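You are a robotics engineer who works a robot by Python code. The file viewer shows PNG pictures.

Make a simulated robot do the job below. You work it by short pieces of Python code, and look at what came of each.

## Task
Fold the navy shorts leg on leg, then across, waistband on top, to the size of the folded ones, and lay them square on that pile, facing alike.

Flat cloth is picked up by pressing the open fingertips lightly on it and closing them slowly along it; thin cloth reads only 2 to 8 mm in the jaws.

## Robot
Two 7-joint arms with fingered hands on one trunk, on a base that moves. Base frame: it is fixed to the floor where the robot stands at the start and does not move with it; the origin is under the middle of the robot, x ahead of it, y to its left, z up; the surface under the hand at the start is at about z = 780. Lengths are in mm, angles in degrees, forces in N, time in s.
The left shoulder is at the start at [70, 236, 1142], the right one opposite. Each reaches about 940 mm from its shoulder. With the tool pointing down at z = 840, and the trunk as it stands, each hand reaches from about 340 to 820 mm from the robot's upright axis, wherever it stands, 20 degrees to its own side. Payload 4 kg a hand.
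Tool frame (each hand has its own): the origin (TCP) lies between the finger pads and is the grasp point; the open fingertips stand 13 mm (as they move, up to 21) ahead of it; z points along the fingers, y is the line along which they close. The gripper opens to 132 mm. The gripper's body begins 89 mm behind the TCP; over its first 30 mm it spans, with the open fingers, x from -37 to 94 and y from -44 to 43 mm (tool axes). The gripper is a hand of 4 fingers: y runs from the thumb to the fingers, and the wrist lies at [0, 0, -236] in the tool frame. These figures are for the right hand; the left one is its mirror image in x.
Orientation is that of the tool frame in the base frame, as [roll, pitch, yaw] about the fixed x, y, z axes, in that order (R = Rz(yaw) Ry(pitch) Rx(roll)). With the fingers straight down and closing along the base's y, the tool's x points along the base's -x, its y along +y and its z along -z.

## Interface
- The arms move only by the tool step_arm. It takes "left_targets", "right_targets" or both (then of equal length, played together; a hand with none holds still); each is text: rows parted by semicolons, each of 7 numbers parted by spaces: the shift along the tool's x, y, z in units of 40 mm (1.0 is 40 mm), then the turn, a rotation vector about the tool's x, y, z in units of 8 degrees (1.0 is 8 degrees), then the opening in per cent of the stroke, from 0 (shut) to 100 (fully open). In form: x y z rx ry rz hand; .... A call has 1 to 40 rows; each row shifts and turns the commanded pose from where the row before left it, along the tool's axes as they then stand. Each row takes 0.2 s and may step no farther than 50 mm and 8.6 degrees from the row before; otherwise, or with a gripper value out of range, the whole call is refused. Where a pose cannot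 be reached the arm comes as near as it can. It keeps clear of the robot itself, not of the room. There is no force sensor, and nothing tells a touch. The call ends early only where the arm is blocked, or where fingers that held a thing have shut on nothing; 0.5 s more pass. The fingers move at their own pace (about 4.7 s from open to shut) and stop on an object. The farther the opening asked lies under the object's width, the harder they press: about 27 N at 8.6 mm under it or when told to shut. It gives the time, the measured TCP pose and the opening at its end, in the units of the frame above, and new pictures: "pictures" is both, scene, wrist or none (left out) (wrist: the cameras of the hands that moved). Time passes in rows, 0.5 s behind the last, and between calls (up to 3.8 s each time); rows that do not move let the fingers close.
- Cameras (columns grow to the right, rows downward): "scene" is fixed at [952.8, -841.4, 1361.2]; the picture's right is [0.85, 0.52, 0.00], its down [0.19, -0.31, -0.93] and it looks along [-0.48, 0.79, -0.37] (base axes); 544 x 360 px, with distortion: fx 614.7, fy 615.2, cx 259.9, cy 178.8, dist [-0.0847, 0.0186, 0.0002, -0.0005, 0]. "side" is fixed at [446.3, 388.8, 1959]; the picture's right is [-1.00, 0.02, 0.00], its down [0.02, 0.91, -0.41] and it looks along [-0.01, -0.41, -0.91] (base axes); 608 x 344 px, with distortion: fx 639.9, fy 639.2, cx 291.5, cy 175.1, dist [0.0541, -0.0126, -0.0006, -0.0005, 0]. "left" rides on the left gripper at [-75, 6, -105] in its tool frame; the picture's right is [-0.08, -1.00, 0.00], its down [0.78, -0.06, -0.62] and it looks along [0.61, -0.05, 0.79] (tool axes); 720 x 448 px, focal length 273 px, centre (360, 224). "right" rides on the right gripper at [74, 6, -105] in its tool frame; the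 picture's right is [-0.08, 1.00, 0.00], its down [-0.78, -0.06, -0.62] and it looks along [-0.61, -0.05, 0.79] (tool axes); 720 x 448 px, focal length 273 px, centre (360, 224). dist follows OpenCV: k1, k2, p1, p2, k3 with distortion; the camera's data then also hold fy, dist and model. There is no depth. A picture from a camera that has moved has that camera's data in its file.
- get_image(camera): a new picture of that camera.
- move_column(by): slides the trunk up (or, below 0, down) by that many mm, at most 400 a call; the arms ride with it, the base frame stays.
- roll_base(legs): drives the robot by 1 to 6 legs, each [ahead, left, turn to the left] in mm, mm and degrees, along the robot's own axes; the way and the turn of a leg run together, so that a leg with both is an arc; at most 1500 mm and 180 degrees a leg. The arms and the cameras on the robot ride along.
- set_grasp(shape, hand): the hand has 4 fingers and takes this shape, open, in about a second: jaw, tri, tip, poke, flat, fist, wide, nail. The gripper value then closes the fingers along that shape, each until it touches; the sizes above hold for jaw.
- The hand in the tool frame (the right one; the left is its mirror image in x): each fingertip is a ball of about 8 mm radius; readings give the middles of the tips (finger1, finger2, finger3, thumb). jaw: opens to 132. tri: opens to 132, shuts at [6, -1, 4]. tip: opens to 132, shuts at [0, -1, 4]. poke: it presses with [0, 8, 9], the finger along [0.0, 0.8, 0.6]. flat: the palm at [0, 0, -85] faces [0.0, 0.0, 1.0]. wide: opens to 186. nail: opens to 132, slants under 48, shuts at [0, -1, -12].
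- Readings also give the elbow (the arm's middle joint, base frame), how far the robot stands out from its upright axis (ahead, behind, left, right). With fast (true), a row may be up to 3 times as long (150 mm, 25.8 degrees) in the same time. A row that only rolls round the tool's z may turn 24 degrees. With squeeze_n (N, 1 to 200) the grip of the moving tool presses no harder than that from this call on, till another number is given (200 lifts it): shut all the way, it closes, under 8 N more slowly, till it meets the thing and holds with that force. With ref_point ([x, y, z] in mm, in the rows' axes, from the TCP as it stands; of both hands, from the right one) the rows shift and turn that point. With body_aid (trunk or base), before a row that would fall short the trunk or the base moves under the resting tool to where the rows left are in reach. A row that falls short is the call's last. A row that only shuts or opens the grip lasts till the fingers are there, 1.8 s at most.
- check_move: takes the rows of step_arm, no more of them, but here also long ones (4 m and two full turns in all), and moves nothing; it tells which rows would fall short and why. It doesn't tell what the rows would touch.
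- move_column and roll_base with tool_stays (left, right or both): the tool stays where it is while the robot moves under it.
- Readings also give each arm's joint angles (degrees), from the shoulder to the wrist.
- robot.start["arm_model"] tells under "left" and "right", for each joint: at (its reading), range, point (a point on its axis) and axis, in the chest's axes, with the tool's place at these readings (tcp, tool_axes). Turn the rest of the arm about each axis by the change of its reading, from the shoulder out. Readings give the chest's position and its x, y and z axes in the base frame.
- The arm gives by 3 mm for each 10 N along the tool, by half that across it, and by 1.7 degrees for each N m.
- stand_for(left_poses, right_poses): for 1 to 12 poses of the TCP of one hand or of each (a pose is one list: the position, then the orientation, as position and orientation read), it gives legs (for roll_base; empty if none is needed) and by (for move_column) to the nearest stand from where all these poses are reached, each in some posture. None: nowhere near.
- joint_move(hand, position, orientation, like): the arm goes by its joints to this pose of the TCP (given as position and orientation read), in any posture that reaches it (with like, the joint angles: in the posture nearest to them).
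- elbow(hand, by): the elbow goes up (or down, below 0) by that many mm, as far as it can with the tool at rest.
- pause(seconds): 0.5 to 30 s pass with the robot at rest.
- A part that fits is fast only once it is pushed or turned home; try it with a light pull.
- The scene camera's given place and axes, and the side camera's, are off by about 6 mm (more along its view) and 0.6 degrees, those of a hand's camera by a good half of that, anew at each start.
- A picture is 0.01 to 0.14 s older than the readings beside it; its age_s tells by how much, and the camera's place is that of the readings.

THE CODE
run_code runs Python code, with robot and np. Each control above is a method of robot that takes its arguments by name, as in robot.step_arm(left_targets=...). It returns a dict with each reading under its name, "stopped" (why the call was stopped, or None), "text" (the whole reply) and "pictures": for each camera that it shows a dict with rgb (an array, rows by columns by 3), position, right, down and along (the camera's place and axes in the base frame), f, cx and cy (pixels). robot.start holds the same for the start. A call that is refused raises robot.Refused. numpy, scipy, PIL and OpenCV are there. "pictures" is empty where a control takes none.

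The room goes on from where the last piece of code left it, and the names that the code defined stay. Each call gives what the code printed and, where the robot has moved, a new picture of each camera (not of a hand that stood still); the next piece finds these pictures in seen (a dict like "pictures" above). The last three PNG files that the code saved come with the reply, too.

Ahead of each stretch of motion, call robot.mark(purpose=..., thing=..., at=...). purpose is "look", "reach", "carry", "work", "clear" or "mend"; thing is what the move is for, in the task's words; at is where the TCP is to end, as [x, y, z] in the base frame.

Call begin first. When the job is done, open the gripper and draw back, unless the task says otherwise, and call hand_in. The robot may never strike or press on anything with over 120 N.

Request:
begin()

```text
The code runs in /workdir/runs/start0.
time: 0.0
left_position: [431.5, 226.9, 1041.0]
left_orientation: [-179.8, 0.4, 180.0]
left_opening: 131.9
left_shape: jaw
left_fingertips: [[-22.7, 74.5, 4.7], [-0.3, 73.5, 5.1], [23.8, 73.0, 5.3], [0.2, -75.3, 3.8]]
left_joint angles: [152.1, 40.3, -128.6, 121.7, -72.4, 40.4, -108.0]
left_elbow: [219.1, 442.0, 1381.1]
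right_position: [606.6, -179.0, 1053.3]
right_orientation: [-179.8, 0.1, -179.6]
right_opening: 131.9
right_shape: jaw
right_fingertips: [[23.7, 73.9, 5.0], [-0.7, 73.5, 4.7], [-23.2, 74.2, 4.7], [0.6, -75.1, 4.5]]
right_joint angles: [135.2, 14.9, -133.2, 76.0, -74.7, 48.2, 50.3]
right_elbow: [325.9, -302.9, 1368.9]
trunk travel left (down, up): [-621.0, 319.0]
robot x, y, heading: [2.5, -1.0, 0.0]
stands out: [660.0, 290.0, 520.0, 390.0]
chest position: [3.7, 0.6, 1141.5]
chest axes: [[1.0, 0.0, -0.0034], [0.0, 1.0, -0.0005], [0.0034, 0.0005, 1.0]]
at 0 s; pictures: scene, right, left, side
```

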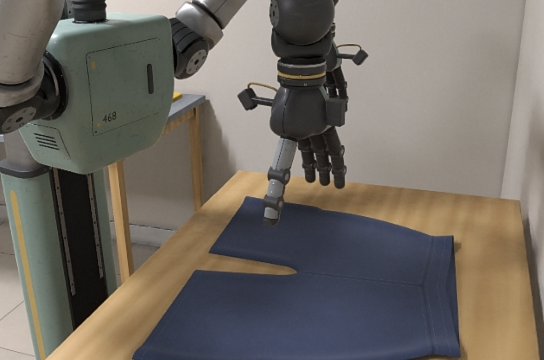

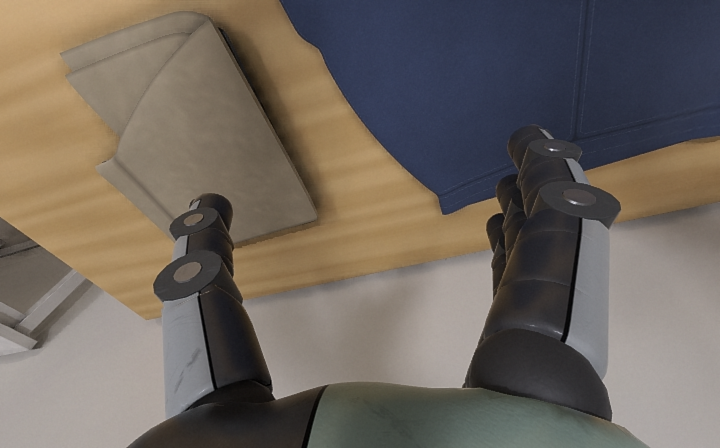

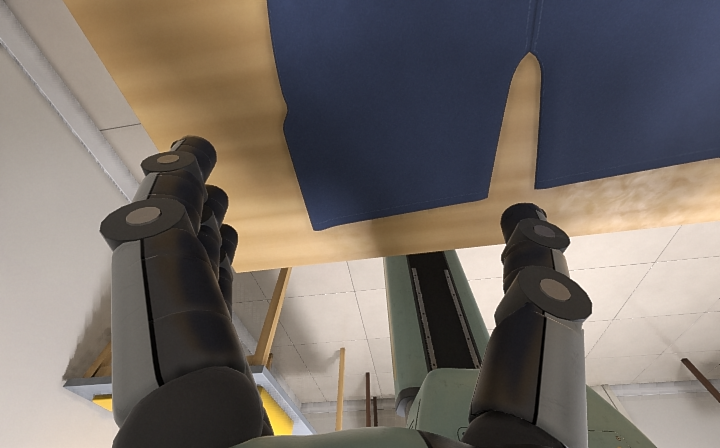

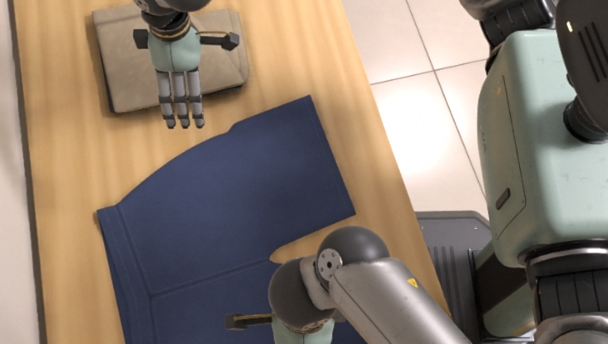

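```python
import cv2, json
from PIL import Image
S=robot.start
for k,v in S.items():
    if k not in('pictures','text'): print(k, v)
for c,p in S['pictures'].items():
    print(c,{k:(v if k!='rgb' else v.shape) for k,v in p.items()})
def save(p,name,scale=2,crop=None):
    im=p['rgb'] if isinstance(p,dict) else p
    if crop: im=im[crop[1]:crop[3],crop[0]:crop[2]]
    im=cv2.resize(np.ascontiguousarray(im),None,fx=scale,fy=scale,interpolation=cv2.INTER_CUBIC)
    Image.fromarray(im).save(name)
P0=S['pictures']
save(P0['side'],'side.png',2.5);save(P0['right'],'right.png',2);save(P0['scene'],'scene.png',2.5)
```

```text
stopped None
time 0.0
left_position [431.5, 226.9, 1041.0]
left_orientation [-179.8, 0.4, 180.0]
left_opening 131.9
left_shape jaw
left_fingertips [[-22.7, 74.5, 4.7], [-0.3, 73.5, 5.1], [23.8, 73.0, 5.3], [0.2, -75.3, 3.8]]
left_joint angles [152.1, 40.3, -128.6, 121.7, -72.4, 40.4, -108.0]
left_elbow [219.1, 442.0, 1381.1]
right_position [606.6, -179.0, 1053.3]
right_orientation [-179.8, 0.1, -179.6]
right_opening 131.9
right_shape jaw
right_fingertips [[23.7, 73.9, 5.0], [-0.7, 73.5, 4.7], [-23.2, 74.2, 4.7], [0.6, -75.1, 4.5]]
right_joint angles [135.2, 14.9, -133.2, 76.0, -74.7, 48.2, 50.3]
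right_elbow [325.9, -302.9, 1368.9]
trunk travel left (down, up) [-621.0, 319.0]
robot x, y, heading [2.5, -1.0, 0.0]
stands out [660.0, 290.0, 520.0, 390.0]
chest position [3.7, 0.6, 1141.5]
chest axes [[1.0, 0.0, -0.0034], [0.0, 1.0, -0.0005], [0.0034, 0.0005, 1.0]]
arm_model {'left': {'at': [152.09, 40.34, -128.64, 121.73, -72.38, 40.35, -107.99], 'range': [[-66.0, 170.0], [-23.0, 147.0], [-147.0, 147.0], [2.0, 144.0], [-84.0, 84.0], [-115.0, 115.0], [-172.0, 172.0]], 'point': [[66.1, 161.7, 0.6], [66.1, 234.9, 0.6], [103.0, 302.4, 71.0], [214.0, 441.0, 240.0], [371.9, 211.2, 198.6], [421.1, 226.7, 139.4], [421.8, 226.6, 84.4]], 'axis': [[0.0, -1.0, -0.0005], [-0.8853, -0.0002, 0.4651], [-0.3545, -0.647, -0.675], [0.5035, 0.4763, -0.7209], [-0.7159, -0.2371, -0.6567], [-0.3086, 0.9512, -0.007], [-0.0137, 0.0029, 0.9999]], 'slides': [False, False, False, False, False, False, False], 'tcp': [424.3, 226.0, -96.9], 'tool_axes': [[-0.9999, 0.0001, -0.0137], [0.0001, 1.0, -0.0029], [0.0137, -0.0029, -0.9999]]}, 'right': {'at': [135.17, 14.9, -133.2, 76.0, -74.67, 48.25, 50.33], 'range': [[-66.0, 170.0], [-23.0, 147.0], [-147.0, 147.0], [2.0, 144.0], [-84.0, 84.0], [-115.0, 115.0], [-172.0, 172.0]], 'point': [[66.1, -162.8, 0.4], [66.1, -236.1, 0.4], [136.8, -262.9, 72.0], [321.4, -303.4, 228.3], [551.6, -142.5, 204.1], [597.4, -179.7, 152.3], [597.8, -179.8, 97.3]], 'axis': [[0.0, -1.0, -0.0005], [0.7116, 0.0004, -0.7026], [0.679, -0.2575, 0.6875], [-0.395, 0.6612, 0.6378], [0.5091, -0.4203, 0.7511], [0.6331, 0.7741, 0.0041], [0.0085, -0.0017, -1.0]], 'slides': [False, False, False, False, False, False, False], 'tcp': [599.4, -180.1, -84.1], 'tool_axes': [[-0.9999, -0.0069, -0.0085], [-0.0068, 1.0, -0.0017], [0.0085, -0.0017, -1.0]]}}
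scene {'position': array([ 952.8, -841.4, 1361.2]), 'right': array([0.8537, 0.5208, 0.    ]), 'down': array([ 0.192 , -0.3147, -0.9296]), 'along': array([-0.4841,  0.7935, -0.3687]), 'f': 614.7, 'cx': 259.9, 'cy': 178.8, 'fy': 615.2, 'dist': array([-0.0847,  0.0186,  0.0002, -0.0005,  0.    ]), 'model': 'radial', 'age_s': 0.11, 'rgb': (360, 544, 3)}
right {'position': array([ 532.4, -174.9, 1159.8]), 'right': array([ 0.071 ,  0.9975, -0.0024]), 'down': array([ 0.7838, -0.0543,  0.6185]), 'along': array([ 0.6168, -0.0458, -0.7858]), 'f': 273.0, 'cx': 360.0, 'cy': 224.0, 'age_s': 0.113, 'rgb': (448, 720, 3)}
left {'position': array([ 504.5,  232.6, 1146.1]), 'right': array([ 0.0767, -0.997 ,  0.0042]), 'down': array([-0.7894, -0.0582,  0.6111]), 'along': array([-0.6091, -0.0502, -0.7915]), 'f': 273.0, 'cx': 360.0, 'cy': 224.0, 'age_s': 0.119, 'rgb': (448, 720, 3)}
side {'position': array([ 446.3,  388.8, 1959. ]), 'right': array([-0.9997,  0.0239,  0.    ]), 'down': array([ 0.0219,  0.9139, -0.4053]), 'along': array([-0.0097, -0.4052, -0.9142]), 'f': 639.9, 'cx': 291.5, 'cy': 175.1, 'fy': 639.2, 'dist': array([ 0.0541, -0.0126, -0.0006, -0.0005,  0.    ]), 'model': 'radial', 'age_s': 0.109, 'rgb': (344, 608, 3)}
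at 0 s; pictures: side.png, right.png, scene.png
```

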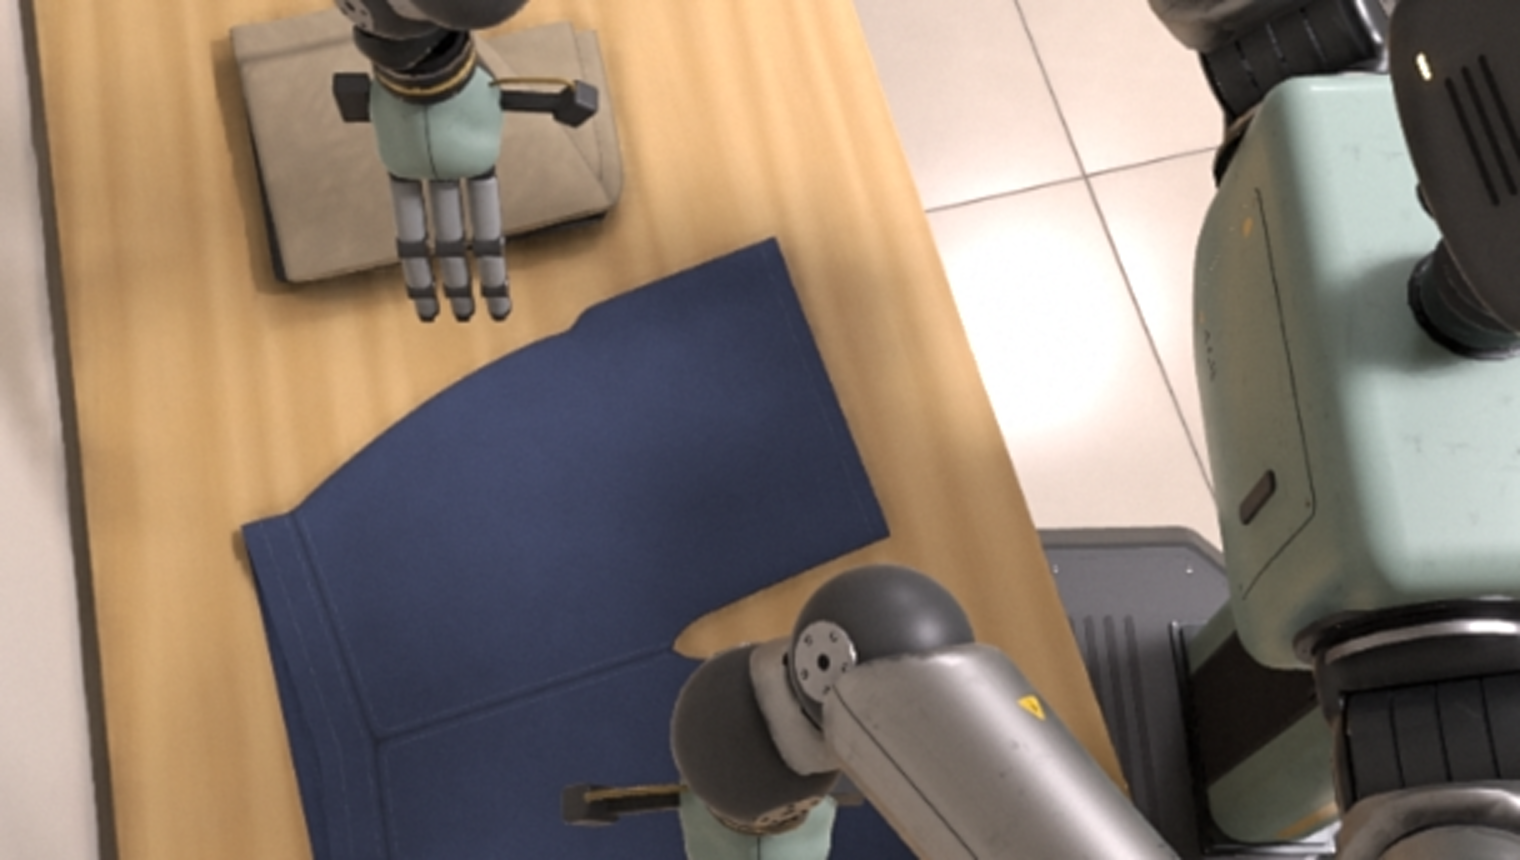

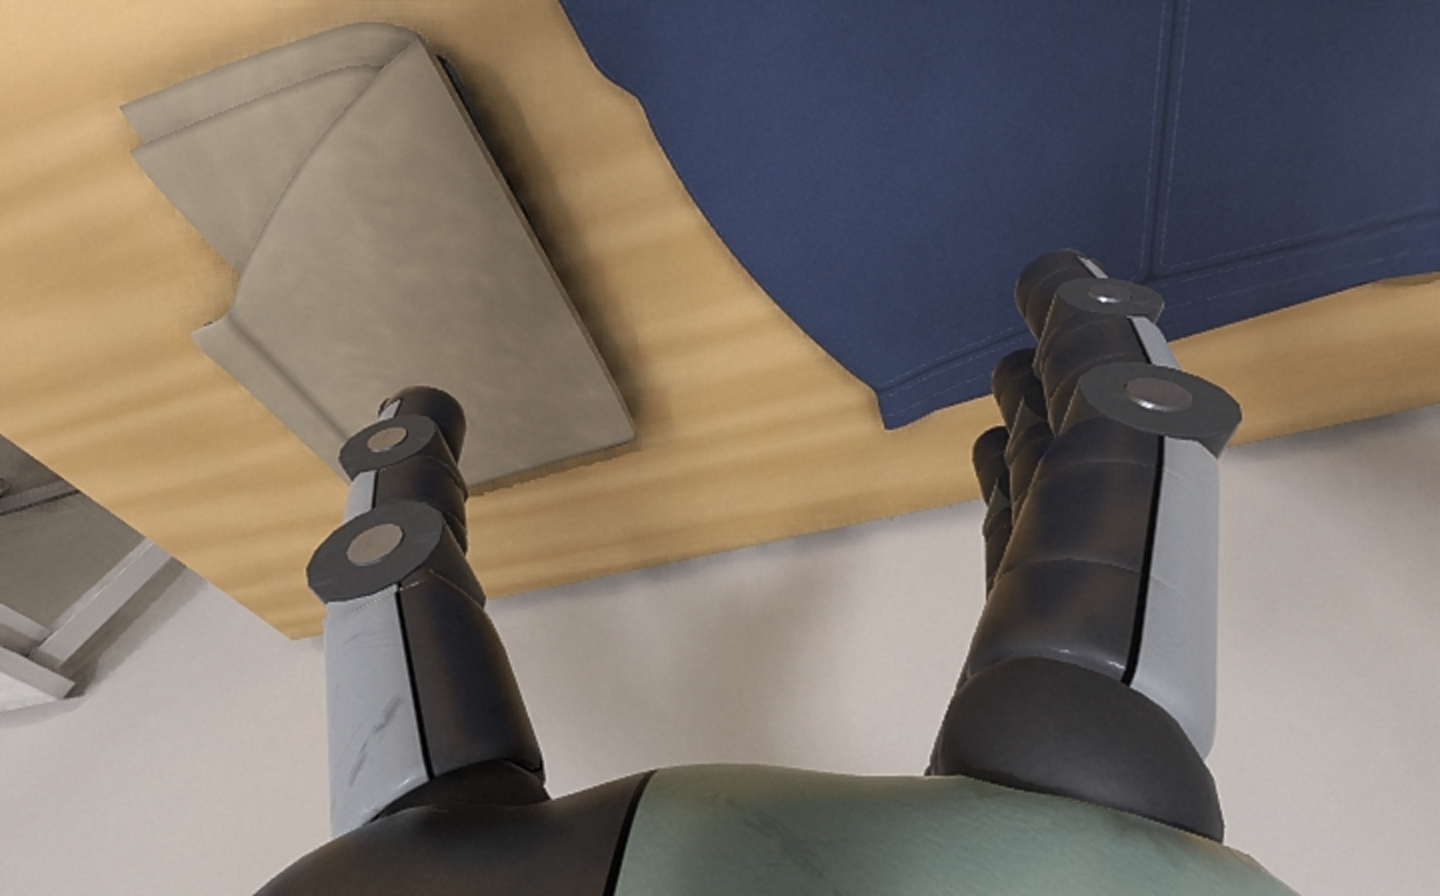

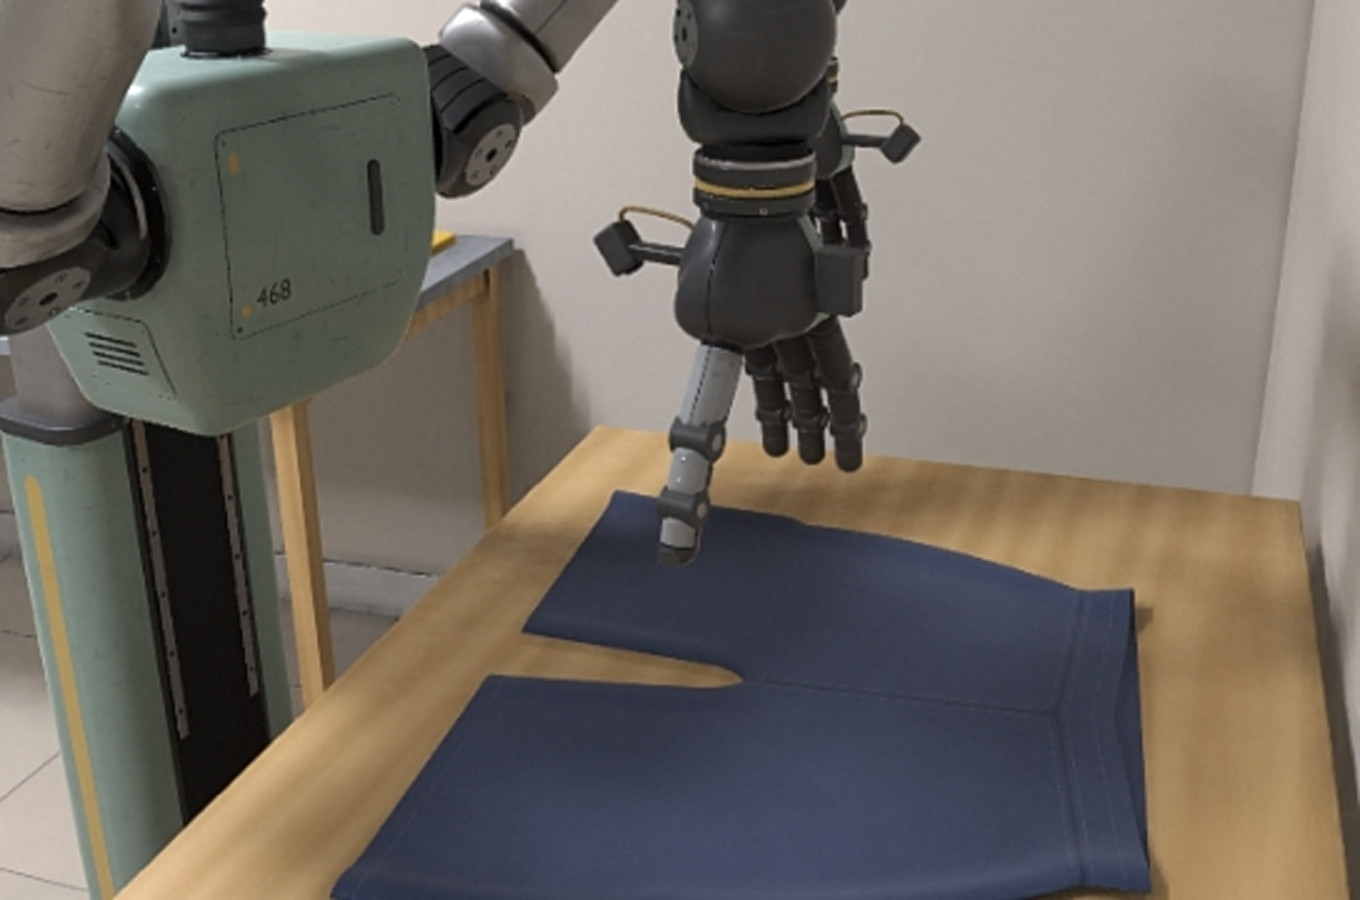

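```python
def proj(p,X):
    X=np.asarray(X,float); d=X-np.asarray(p['position'])
    x=d@np.asarray(p['right']);y=d@np.asarray(p['down']);z=d@np.asarray(p['along'])
    z=np.where(z<1,np.nan,z)
    x=x/z;y=y/z
    if 'dist' in p and p['dist'] is not None:
        k1,k2,p1,p2,k3=p['dist'];r2=x*x+y*y
        g=1+k1*r2+k2*r2**2+k3*r2**3
        x,y=x*g+2*p1*x*y+p2*(r2+2*x*x), y*g+p1*(r2+2*y*y)+2*p2*x*y
    return np.stack([p['cx']+p['f']*x,p['cy']+p.get('fy',p['f'])*y],-1)
def ray(p,uv):
    K=np.array([[p['f'],0,p['cx']],[0,p.get('fy',p['f']),p['cy']],[0,0,1]])
    D=np.asarray(p.get('dist',np.zeros(5)),float)
    n=cv2.undistortPoints(np.array([[uv]],float),K,D)[0,0]
    d=n[0]*np.asarray(p['right'])+n[1]*np.asarray(p['down'])+np.asarray(p['along'])
    return np.asarray(p['position'],float),d/np.linalg.norm(d)
def onz(p,uv,z=780):
    o,d=ray(p,uv);return o+d*(z-o[2])/d[2]
def tri(obs):
    A=np.zeros((3,3));b=np.zeros(3);rs=[ray(p,uv) for p,uv in obs]
    for o,d in rs:
        M=np.eye(3)-np.outer(d,d);A+=M;b+=M@o
    X=np.linalg.solve(A,b)
    return X.round(1),[round(float(np.linalg.norm(np.cross(X-o,d))),1) for o,d in rs]
def ortho(p,z=780,xr=(150,950),yr=(-650,500),s=1.0,grid=True):
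    # up = +x, left = +y
    xs=np.arange(xr[1],xr[0],-1/s);ys=np.arange(yr[1],yr[0],-1/s)
    Y,X=np.meshgrid(ys,xs)
    uv=proj(p,np.stack([X,Y,np.full_like(X,z)],-1)).astype(np.float32)
    uv=np.nan_to_num(uv,nan=-10)
    im=cv2.remap(np.ascontiguousarray(p['rgb']),uv[...,0],uv[...,1],cv2.INTER_CUBIC)
    if grid:
        ov=im.copy()
        for x in range(int(np.ceil(xr[0]/50)*50),xr[1],50):
            r=int(round((xr[1]-x)*s));cv2.line(ov,(0,r),(im.shape[1],r),(255,255,255),1)
        for y in range(int(np.ceil(yr[0]/50)*50),yr[1],50):
            c=int(round((yr[1]-y)*s));cv2.line(ov,(c,0),(c,im.shape[0]),(255,255,255),1)
        im=cv2.addWeighted(im,0.8,ov,0.2,0)
        for x in range(int(np.ceil(xr[0]/100)*100),xr[1],100):
            cv2.putText(im,str(x),(2,int((xr[1]-x)*s)),0,0.45,(255,0,0),1)
        for y in range(int(np.ceil(yr[0]/100)*100),yr[1],100):
            cv2.putText(im,str(y),(int((yr[1]-y)*s),12),0,0.45,(255,0,0),1)
    return im
Image.fromarray(ortho(P0['side'],s=1.2)).save('o1.png')
Image.fromarray(ortho(P0['scene'],s=1.2)).save('o2.png')
a=ortho(P0['right'],s=1.2);b=ortho(P0['left'],s=1.2)
m=np.zeros(a.shape[:2],bool);m[:int(1.2*400),int(1.2*400):]=1; m[:,int(1.2*700):]=1
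Image.fromarray(np.where(m[...,None],a,b)).save('o3.png')
```

```text
at 0 s; pictures: o1.png, o2.png, o3.png
```

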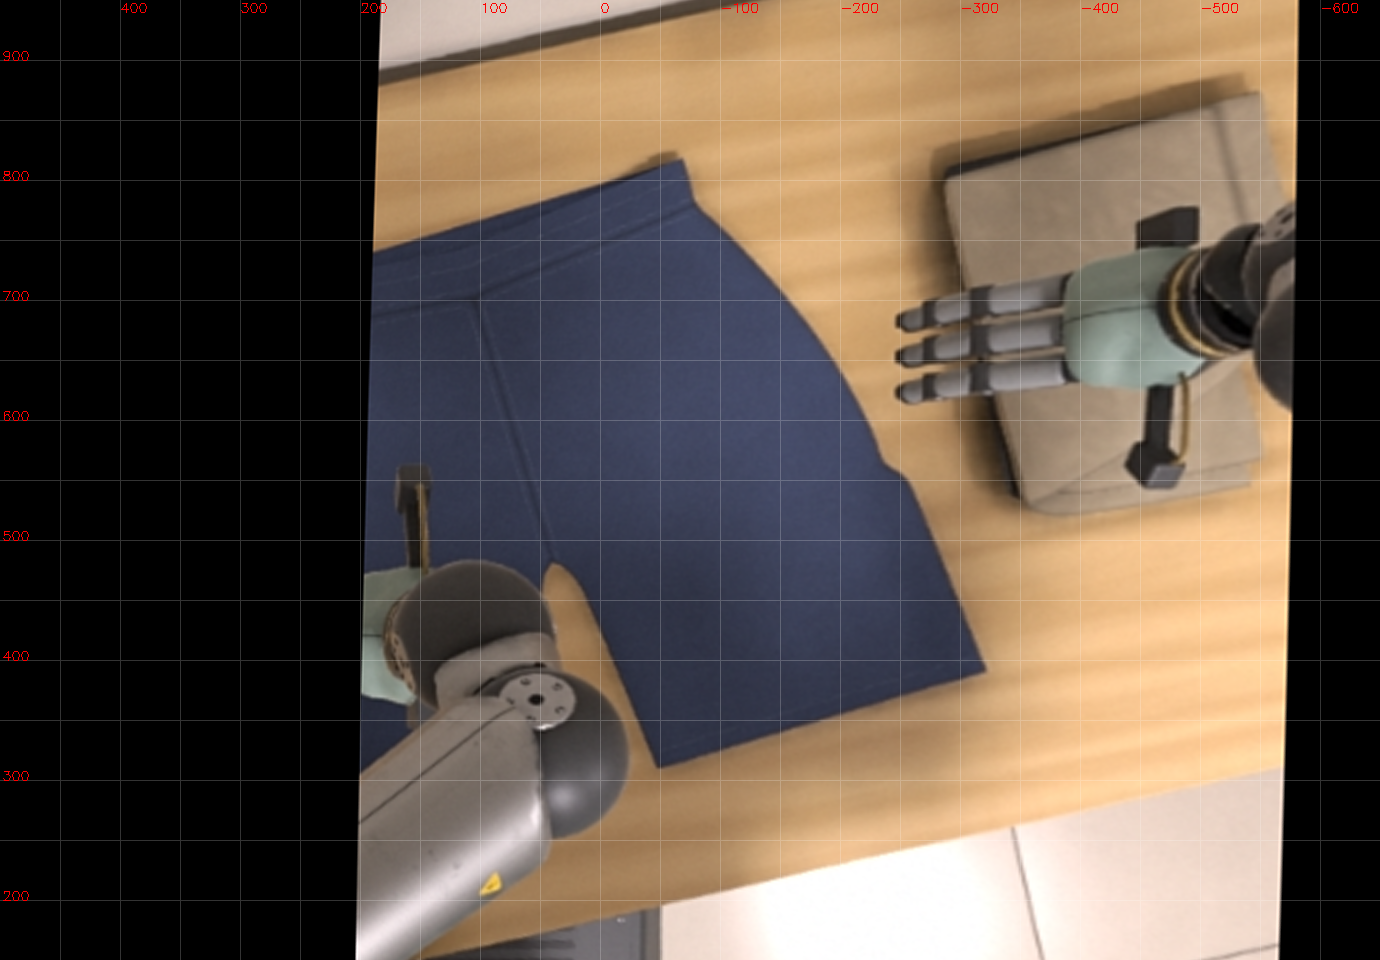

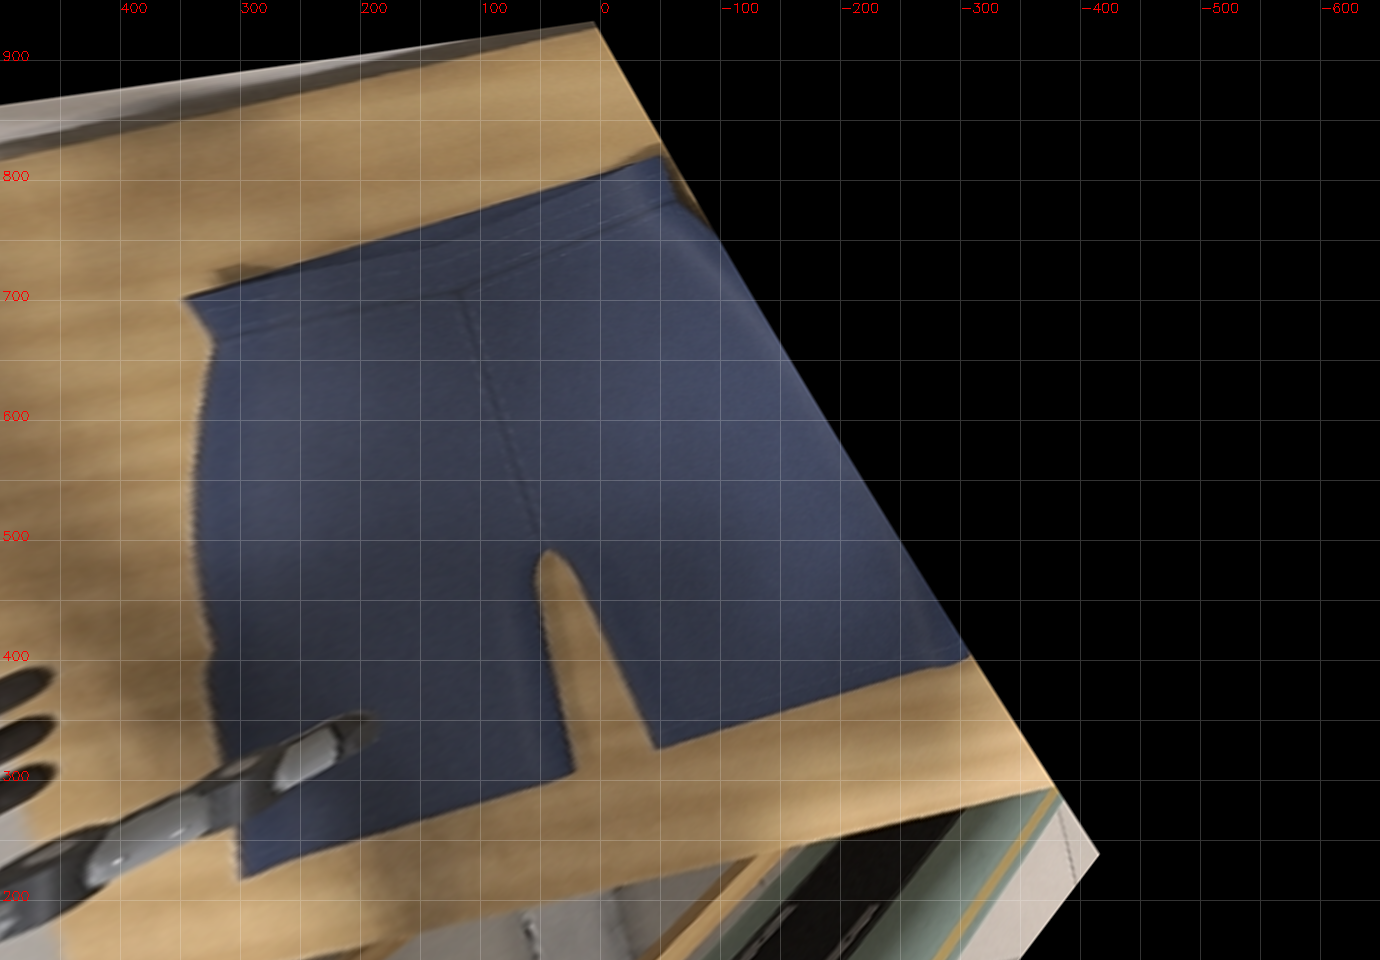

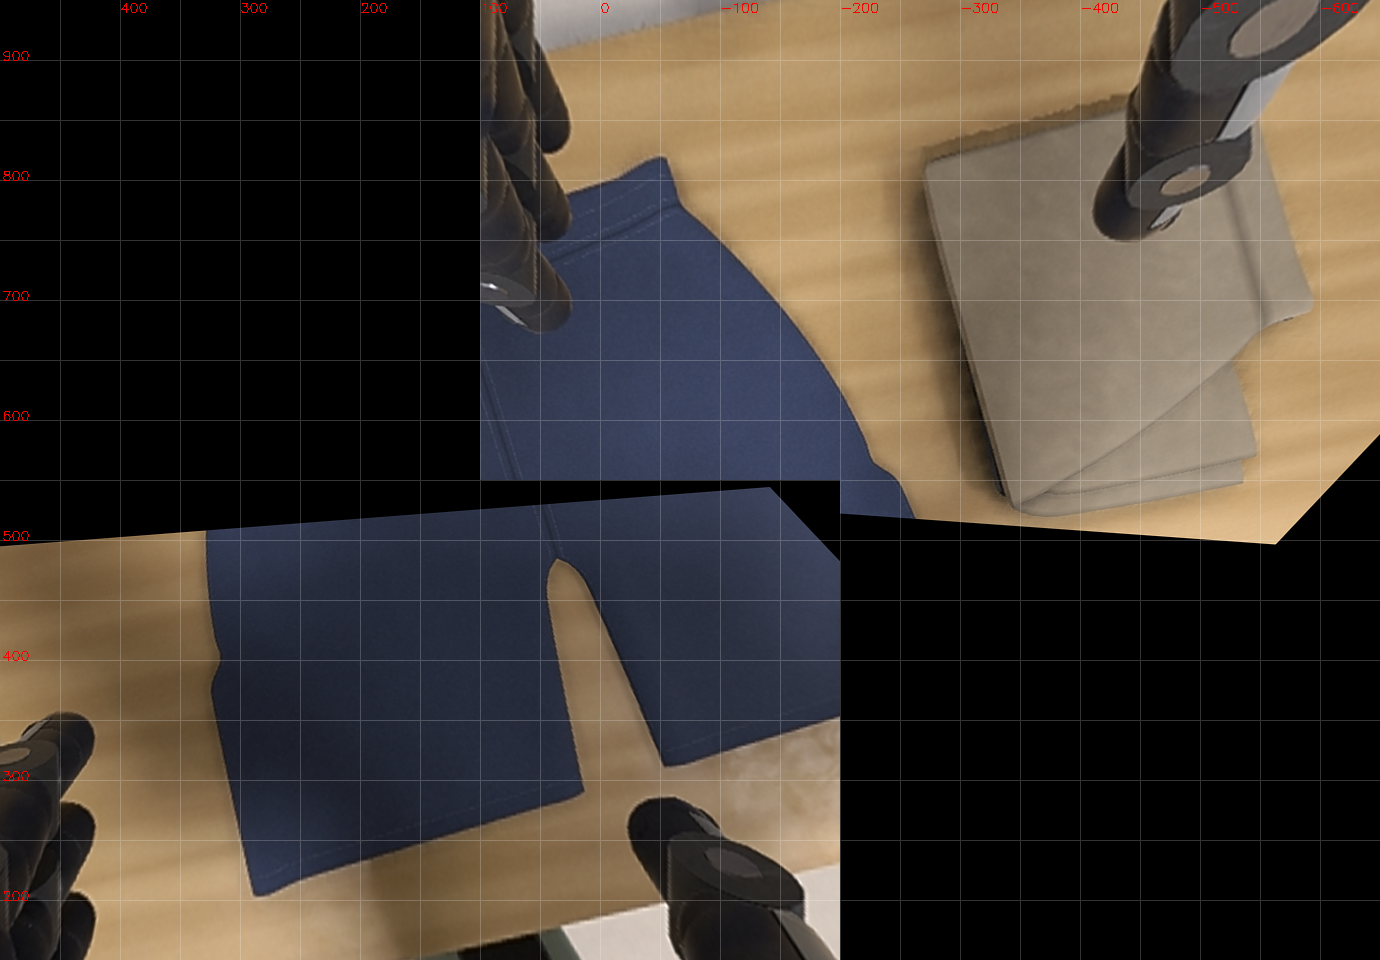

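```python
sd,sc,rc,lc=P0['side'],P0['scene'],P0['right'],P0['left']
def q(x,y,s): return ((x+0.5)/s-0.5,(y+0.5)/s-0.5)
print('pile farfold',tri([(sd,q(287,280,2.5)),(rc,q(634,438,2))]))
print('pile hem1',tri([(sd,q(570,22,2.5)),(rc,q(132,152,2))]))
print('pile hem2',tri([(sd,q(597,32,2.5)),(rc,q(120,107,2))]))
print('pile nearfold',tri([(sd,q(612,205,2.5)),(rc,q(418,37,2))]))
print('waistR',tri([(sd,q(243,526,2.5)),(rc,q(886,429,2)),(sc,q(1150,890,2.5))]))
print('waistR2',tri([(sd,q(295,512,2.5)),(rc,q(875,390,2))]))
print('notchR',tri([(sd,q(572,328,2.5)),(rc,q(607,80,2))]))
print('seam top',tri([(sd,q(379,741,2.5)),(rc,q(1152,280,2)),(sc,q(1058,712,2.5))]))
print('crotch',tri([(sd,q(673,648,2.5)),(lc,(530,52)),(sc,q(743,681,2.5))]))
print('hemRin',tri([(sd,q(889,536,2.5)),(lc,(535,189)),(sc,q(489,675,2.5))]))
print('hemLin',tri([(lc,(488,198)),(sc,q(522,631,2.5))]))
print('hemLout',tri([(lc,(314,231)),(sc,q(614,490,2.5))]))
print('hemRout',tri([(sd,q(775,237,2.5)),(sc,q(331,893,2.5))]))
print('waistL',onz(sc,q(1133,589,2.5),780),onz(sc,q(1133,589,2.5),795))
save(rc,'a.png',4,(40,0,360,260));save(sd,'b.png',6,(70,0,270,130));save(sc,'c.png',5,(300,210,500,360))
```

```text
pile farfold (array([ 788.4, -264.2,  817.3]), [2.6, 2.6])
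pile hem1 (array([ 573.1, -575.7,  748.7]), [1.4, 1.4])
pile hem2 (array([ 548.2, -566.8,  745.5]), [1.5, 1.5])
pile nearfold (array([ 527.3, -320.8,  834.4]), [1.8, 1.8])
waistR (array([816.5, -59.7, 787.8]), [5.6, 4.8, 5.6])
waistR2 (array([771.2, -71.7, 794.5]), [1.9, 1.9])
notchR (array([ 560. , -245.6,  765.1]), [3.7, 3.7])
seam top (array([701.9, 111.9, 785.7]), [6.5, 5.9, 9.2])
crotch (array([486.5,  40.1, 782.4]), [5.6, 4.0, 7.9])
hemRin (array([316.4, -46.9, 782.1]), [5.5, 5.9, 9.3])
hemLin (array([301.7,  19.1, 785.4]), [8.1, 8.1])
hemLout (array([217.8, 286.7, 789. ]), [6.8, 6.8])
hemRout (array([ 397.9, -311.4,  786.1]), [8.7, 8.7])
waistL [702.73610044 346.1774193  780.        ] [709.18991753 315.52762355 795.        ]
at 0 s; pictures: a.png, b.png, c.png
```

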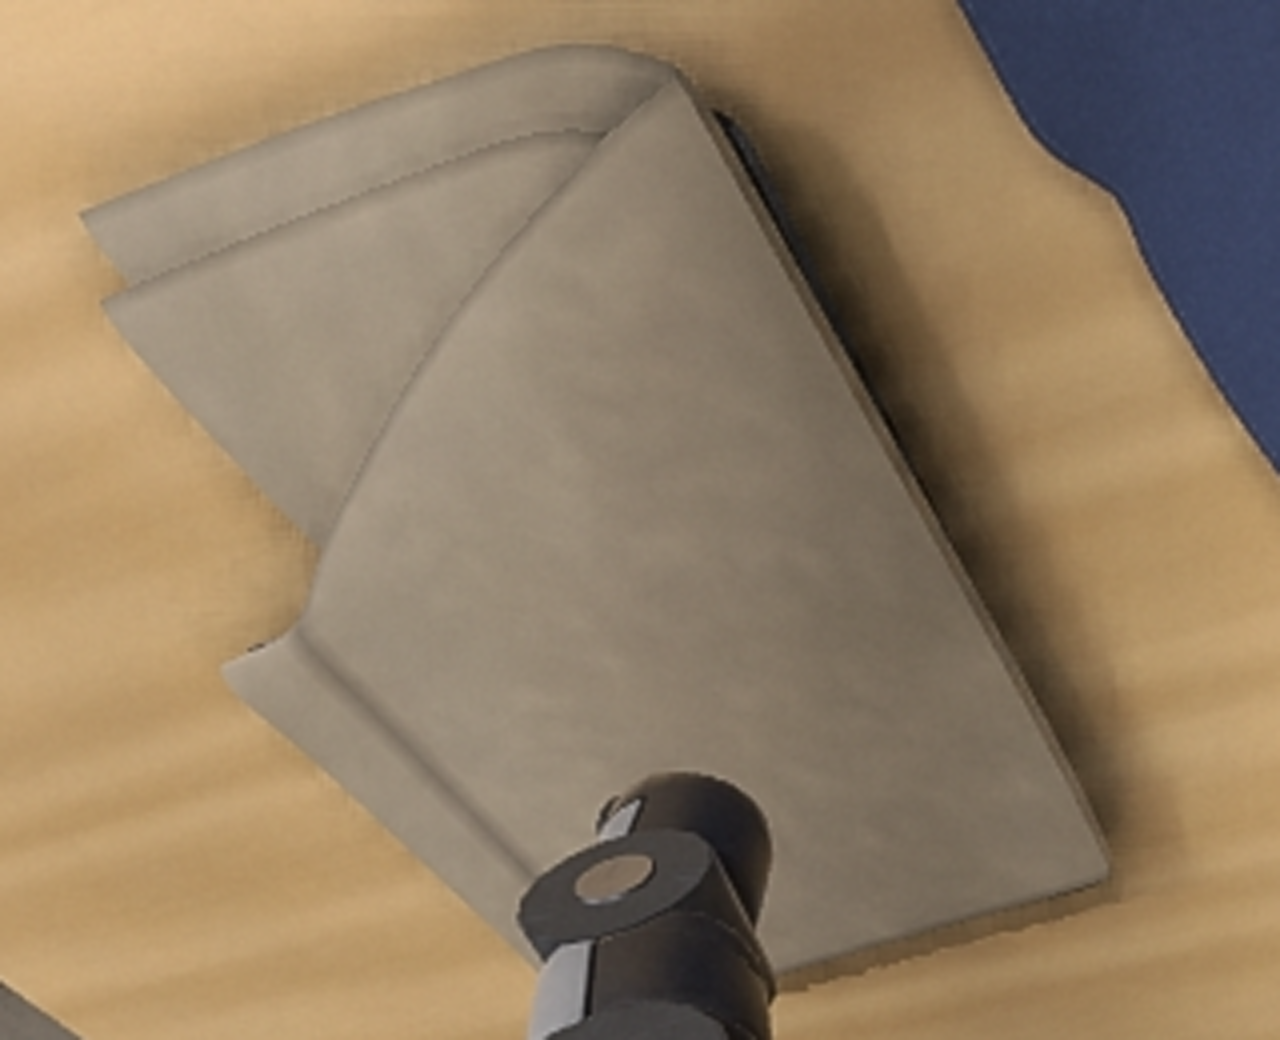

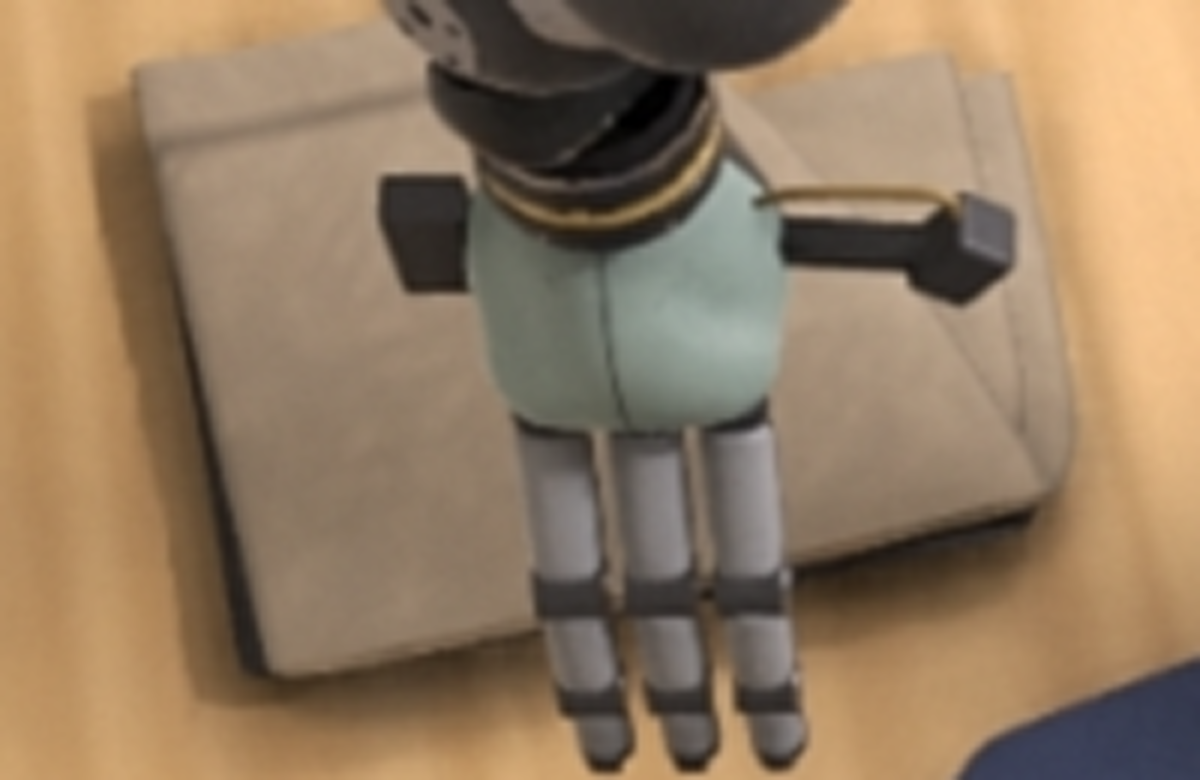

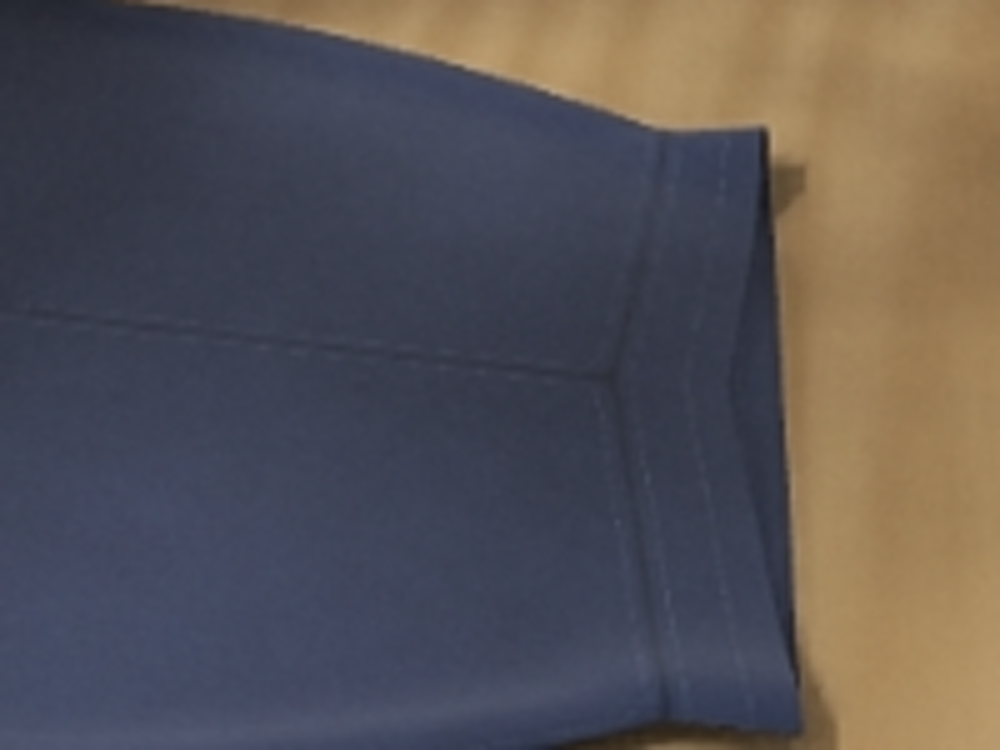

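```python
from scipy.spatial.transform import Rotation as Rot, Slerp
def Rz(a): return Rot.from_euler('z',a,degrees=True).as_matrix()
def Rax(ax,a): ax=np.asarray(ax,float);return Rot.from_rotvec(ax/np.linalg.norm(ax)*np.radians(a)).as_matrix()
def rpy2R(o): return Rot.from_euler('xyz',o,degrees=True).as_matrix()
def R2rpy(R): return Rot.from_matrix(R).as_euler('xyz',degrees=True)
R0=np.diag([-1.,1,-1])
TH=16.8;O=np.array([301.,-16,0]);U=Rz(TH)[:,0];V=Rz(TH)[:,1];Z=np.array([0,0,1.])
def W(u,v,z): return O+u*U+v*V+z*Z
def UV(p): p=np.asarray(p,float);d=p-O;return np.array([d@U,d@V,p[2]]).round(1)
def pose(r,h): return np.array(r[h+'_position'],float),rpy2R(r[h+'_orientation'])
def rows(start,way):
    p,R=start;out=[]
    for (p2,R2,g) in way:
        d=R.T@(p2-p)/40;w=np.degrees(Rot.from_matrix(R.T@R2).as_rotvec())/8
        out.append(' '.join('%.4f'%x for x in [*d,*w])+' %.2f'%g);p,R=p2,R2
    return '; '.join(out)
def PL(p,R): return [*map(float,np.round(p,1)),*map(float,np.round(R2rpy(R),1))]
Rg=Rz(TH)@R0
def tilt(a): return Rax(U,-a)@Rg   # wrist to the left
print(tilt(30)[:,2])
A0,B0,A1,B1=W(35,-295,795),W(450,-178,795),W(35,295,815),W(450,178,815)
Am,Bm=W(35,0,1060),W(450,0,965)
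def sf(l,r):
    try:
        x=robot.stand_for(left_poses=[PL(*a) for a in l],right_poses=[PL(*a) for a in r]);return x['text'] if isinstance(x,dict) else x
    except Exception as e: return repr(e)
print('A all',sf([(B0,Rg),(Bm,Rg),(B1,Rg)],[(A0,Rg),(Am,Rg),(A1,Rg)]))
print('B all',sf([(A0,Rg),(Am,Rg),(A1,Rg)],[(B0,Rg),(Bm,Rg),(B1,Rg)]))
print('A 1st',sf([(B0,Rg),(Bm,Rg)],[(A0,Rg),(Am,Rg)]))
print('A 2nd',sf([(Bm,Rg),(B1,tilt(30))],[(Am,Rg),(A1,tilt(30))]))
print('B 1st',sf([(A0,Rg),(Am,Rg)],[(B0,Rg),(Bm,Rg)]))
print('B 2nd',sf([(Am,Rg),(A1,tilt(30))],[(Bm,Rg),(B1,tilt(30))]))
x=robot.check_move(left_targets=rows(pose(S,'left'),[(B0,Rg,50),(Bm,Rg,50),(B1,Rg,50)]),right_targets=rows(pose(S,'right'),[(A0,Rg,50),(Am,Rg,50),(A1,Rg,50)]))
print(x)
# room
for n,uv in [('tabFL',q(600,427,2.5)),('tabBL',q(1298,500,2.5))]: print(n,onz(sc,uv),UV(onz(sc,uv)))
print('tab far right',onz(rc,q(293,638,2)),UV(onz(rc,q(293,638,2))), UV(onz(rc,q(0,435,2))))
print('near edge',UV(onz(sd,q(855,0,2.5))),UV(onz(sd,q(1120,780,2.5))))
save(lc,'a.png',2)
```

```text
[ 0.1445159  -0.47865975 -0.8660254 ]
A all legs: None
by: None
B all legs: None
by: None
A 1st legs: [[75.0, 0.0, 0.0], [0.0, 0.0, -30.0]]
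by: -100.0
A 2nd legs: [[375.0, 675.0, 0.0], [0.0, 0.0, -60.0]]
by: 200.0
B 1st legs: None
by: None
B 2nd legs: [[150.0, -150.0, 0.0], [0.0, 0.0, 60.0]]
by: 0.0
{'stopped': None, 'text': "left hand would fall short: row 1, 2, 3 (row 1: joint 3 at its end (1 is at the shoulder); short by 130.0 mm and 4.0 degrees; another posture of the arm reaches the last pose; with body_aid the robot looks for a place from which the rows are in reach)\nright hand would fall short: row 3 (row 3: the arm would meet the robot's body; short by 132.0 mm and 0.0 degrees; no clear posture reaches the last pose from here; it does with the base 0.0 mm ahead and 100.0 to the left; it does with the tool turned by [14.0, 26.0, 0.0] degrees about the base axes; with body_aid the robot looks for a place from which the rows are in reach)\nleft fingertips at the last pose, as now bent (base frame): [[680.0, 362.0, 811.0], [658.0, 355.0, 811.0], [636.0, 348.0, 811.0], [701.0, 211.0, 812.0]]\nright fingertips at the last pose, as now bent (base frame): [[205.0, 341.0, 811.0], [227.0, 347.0, 811.0], [249.0, 354.0, 811.0], [270.0, 205.0, 812.0]]", 'left hand would fall short': 'row 1, 2, 3 (row 1: joint 3 at its end (1 is at the shoulder); short by 130.0 mm and 4.0 degrees; another posture of the arm reaches the last pose; with body_aid the robot looks for a place from which the rows are in reach)', 'right hand would fall short': "row 3 (row 3: the arm would meet the robot's body; short by 132.0 mm and 0.0 degrees; no clear posture reaches the last pose from here; it does with the base 0.0 mm ahead and 100.0 to the left; it does with the tool turned by [14.0, 26.0, 0.0] degrees about the base axes; with body_aid the robot looks for a place from which the rows are in reach)", 'left fingertips at the last pose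, as now bent (base frame)': [[680.0, 362.0, 811.0], [658.0, 355.0, 811.0], [636.0, 348.0, 811.0], [701.0, 211.0, 812.0]], 'right fingertips at the last pose, as now bent (base frame)': [[205.0, 341.0, 811.0], [227.0, 347.0, 811.0], [249.0, 354.0, 811.0], [270.0, 205.0, 812.0]], 'pictures': {}}
tabFL [112.80390884 432.48379618 780.        ] [-50.5 483.7 780. ]
tabBL [790.25545239 616.99482796 780.        ] [651.3 464.6 780. ]
tab far right [1088.32598209 -739.1077384   780.        ] [ 544.7 -919.8  780. ] [ 217.9 -908.4  780. ]
near edge [-152.6 -531.9  780. ] [-93.4 198.7 780. ]
at 0 s; pictures: scene, side, a.png
```

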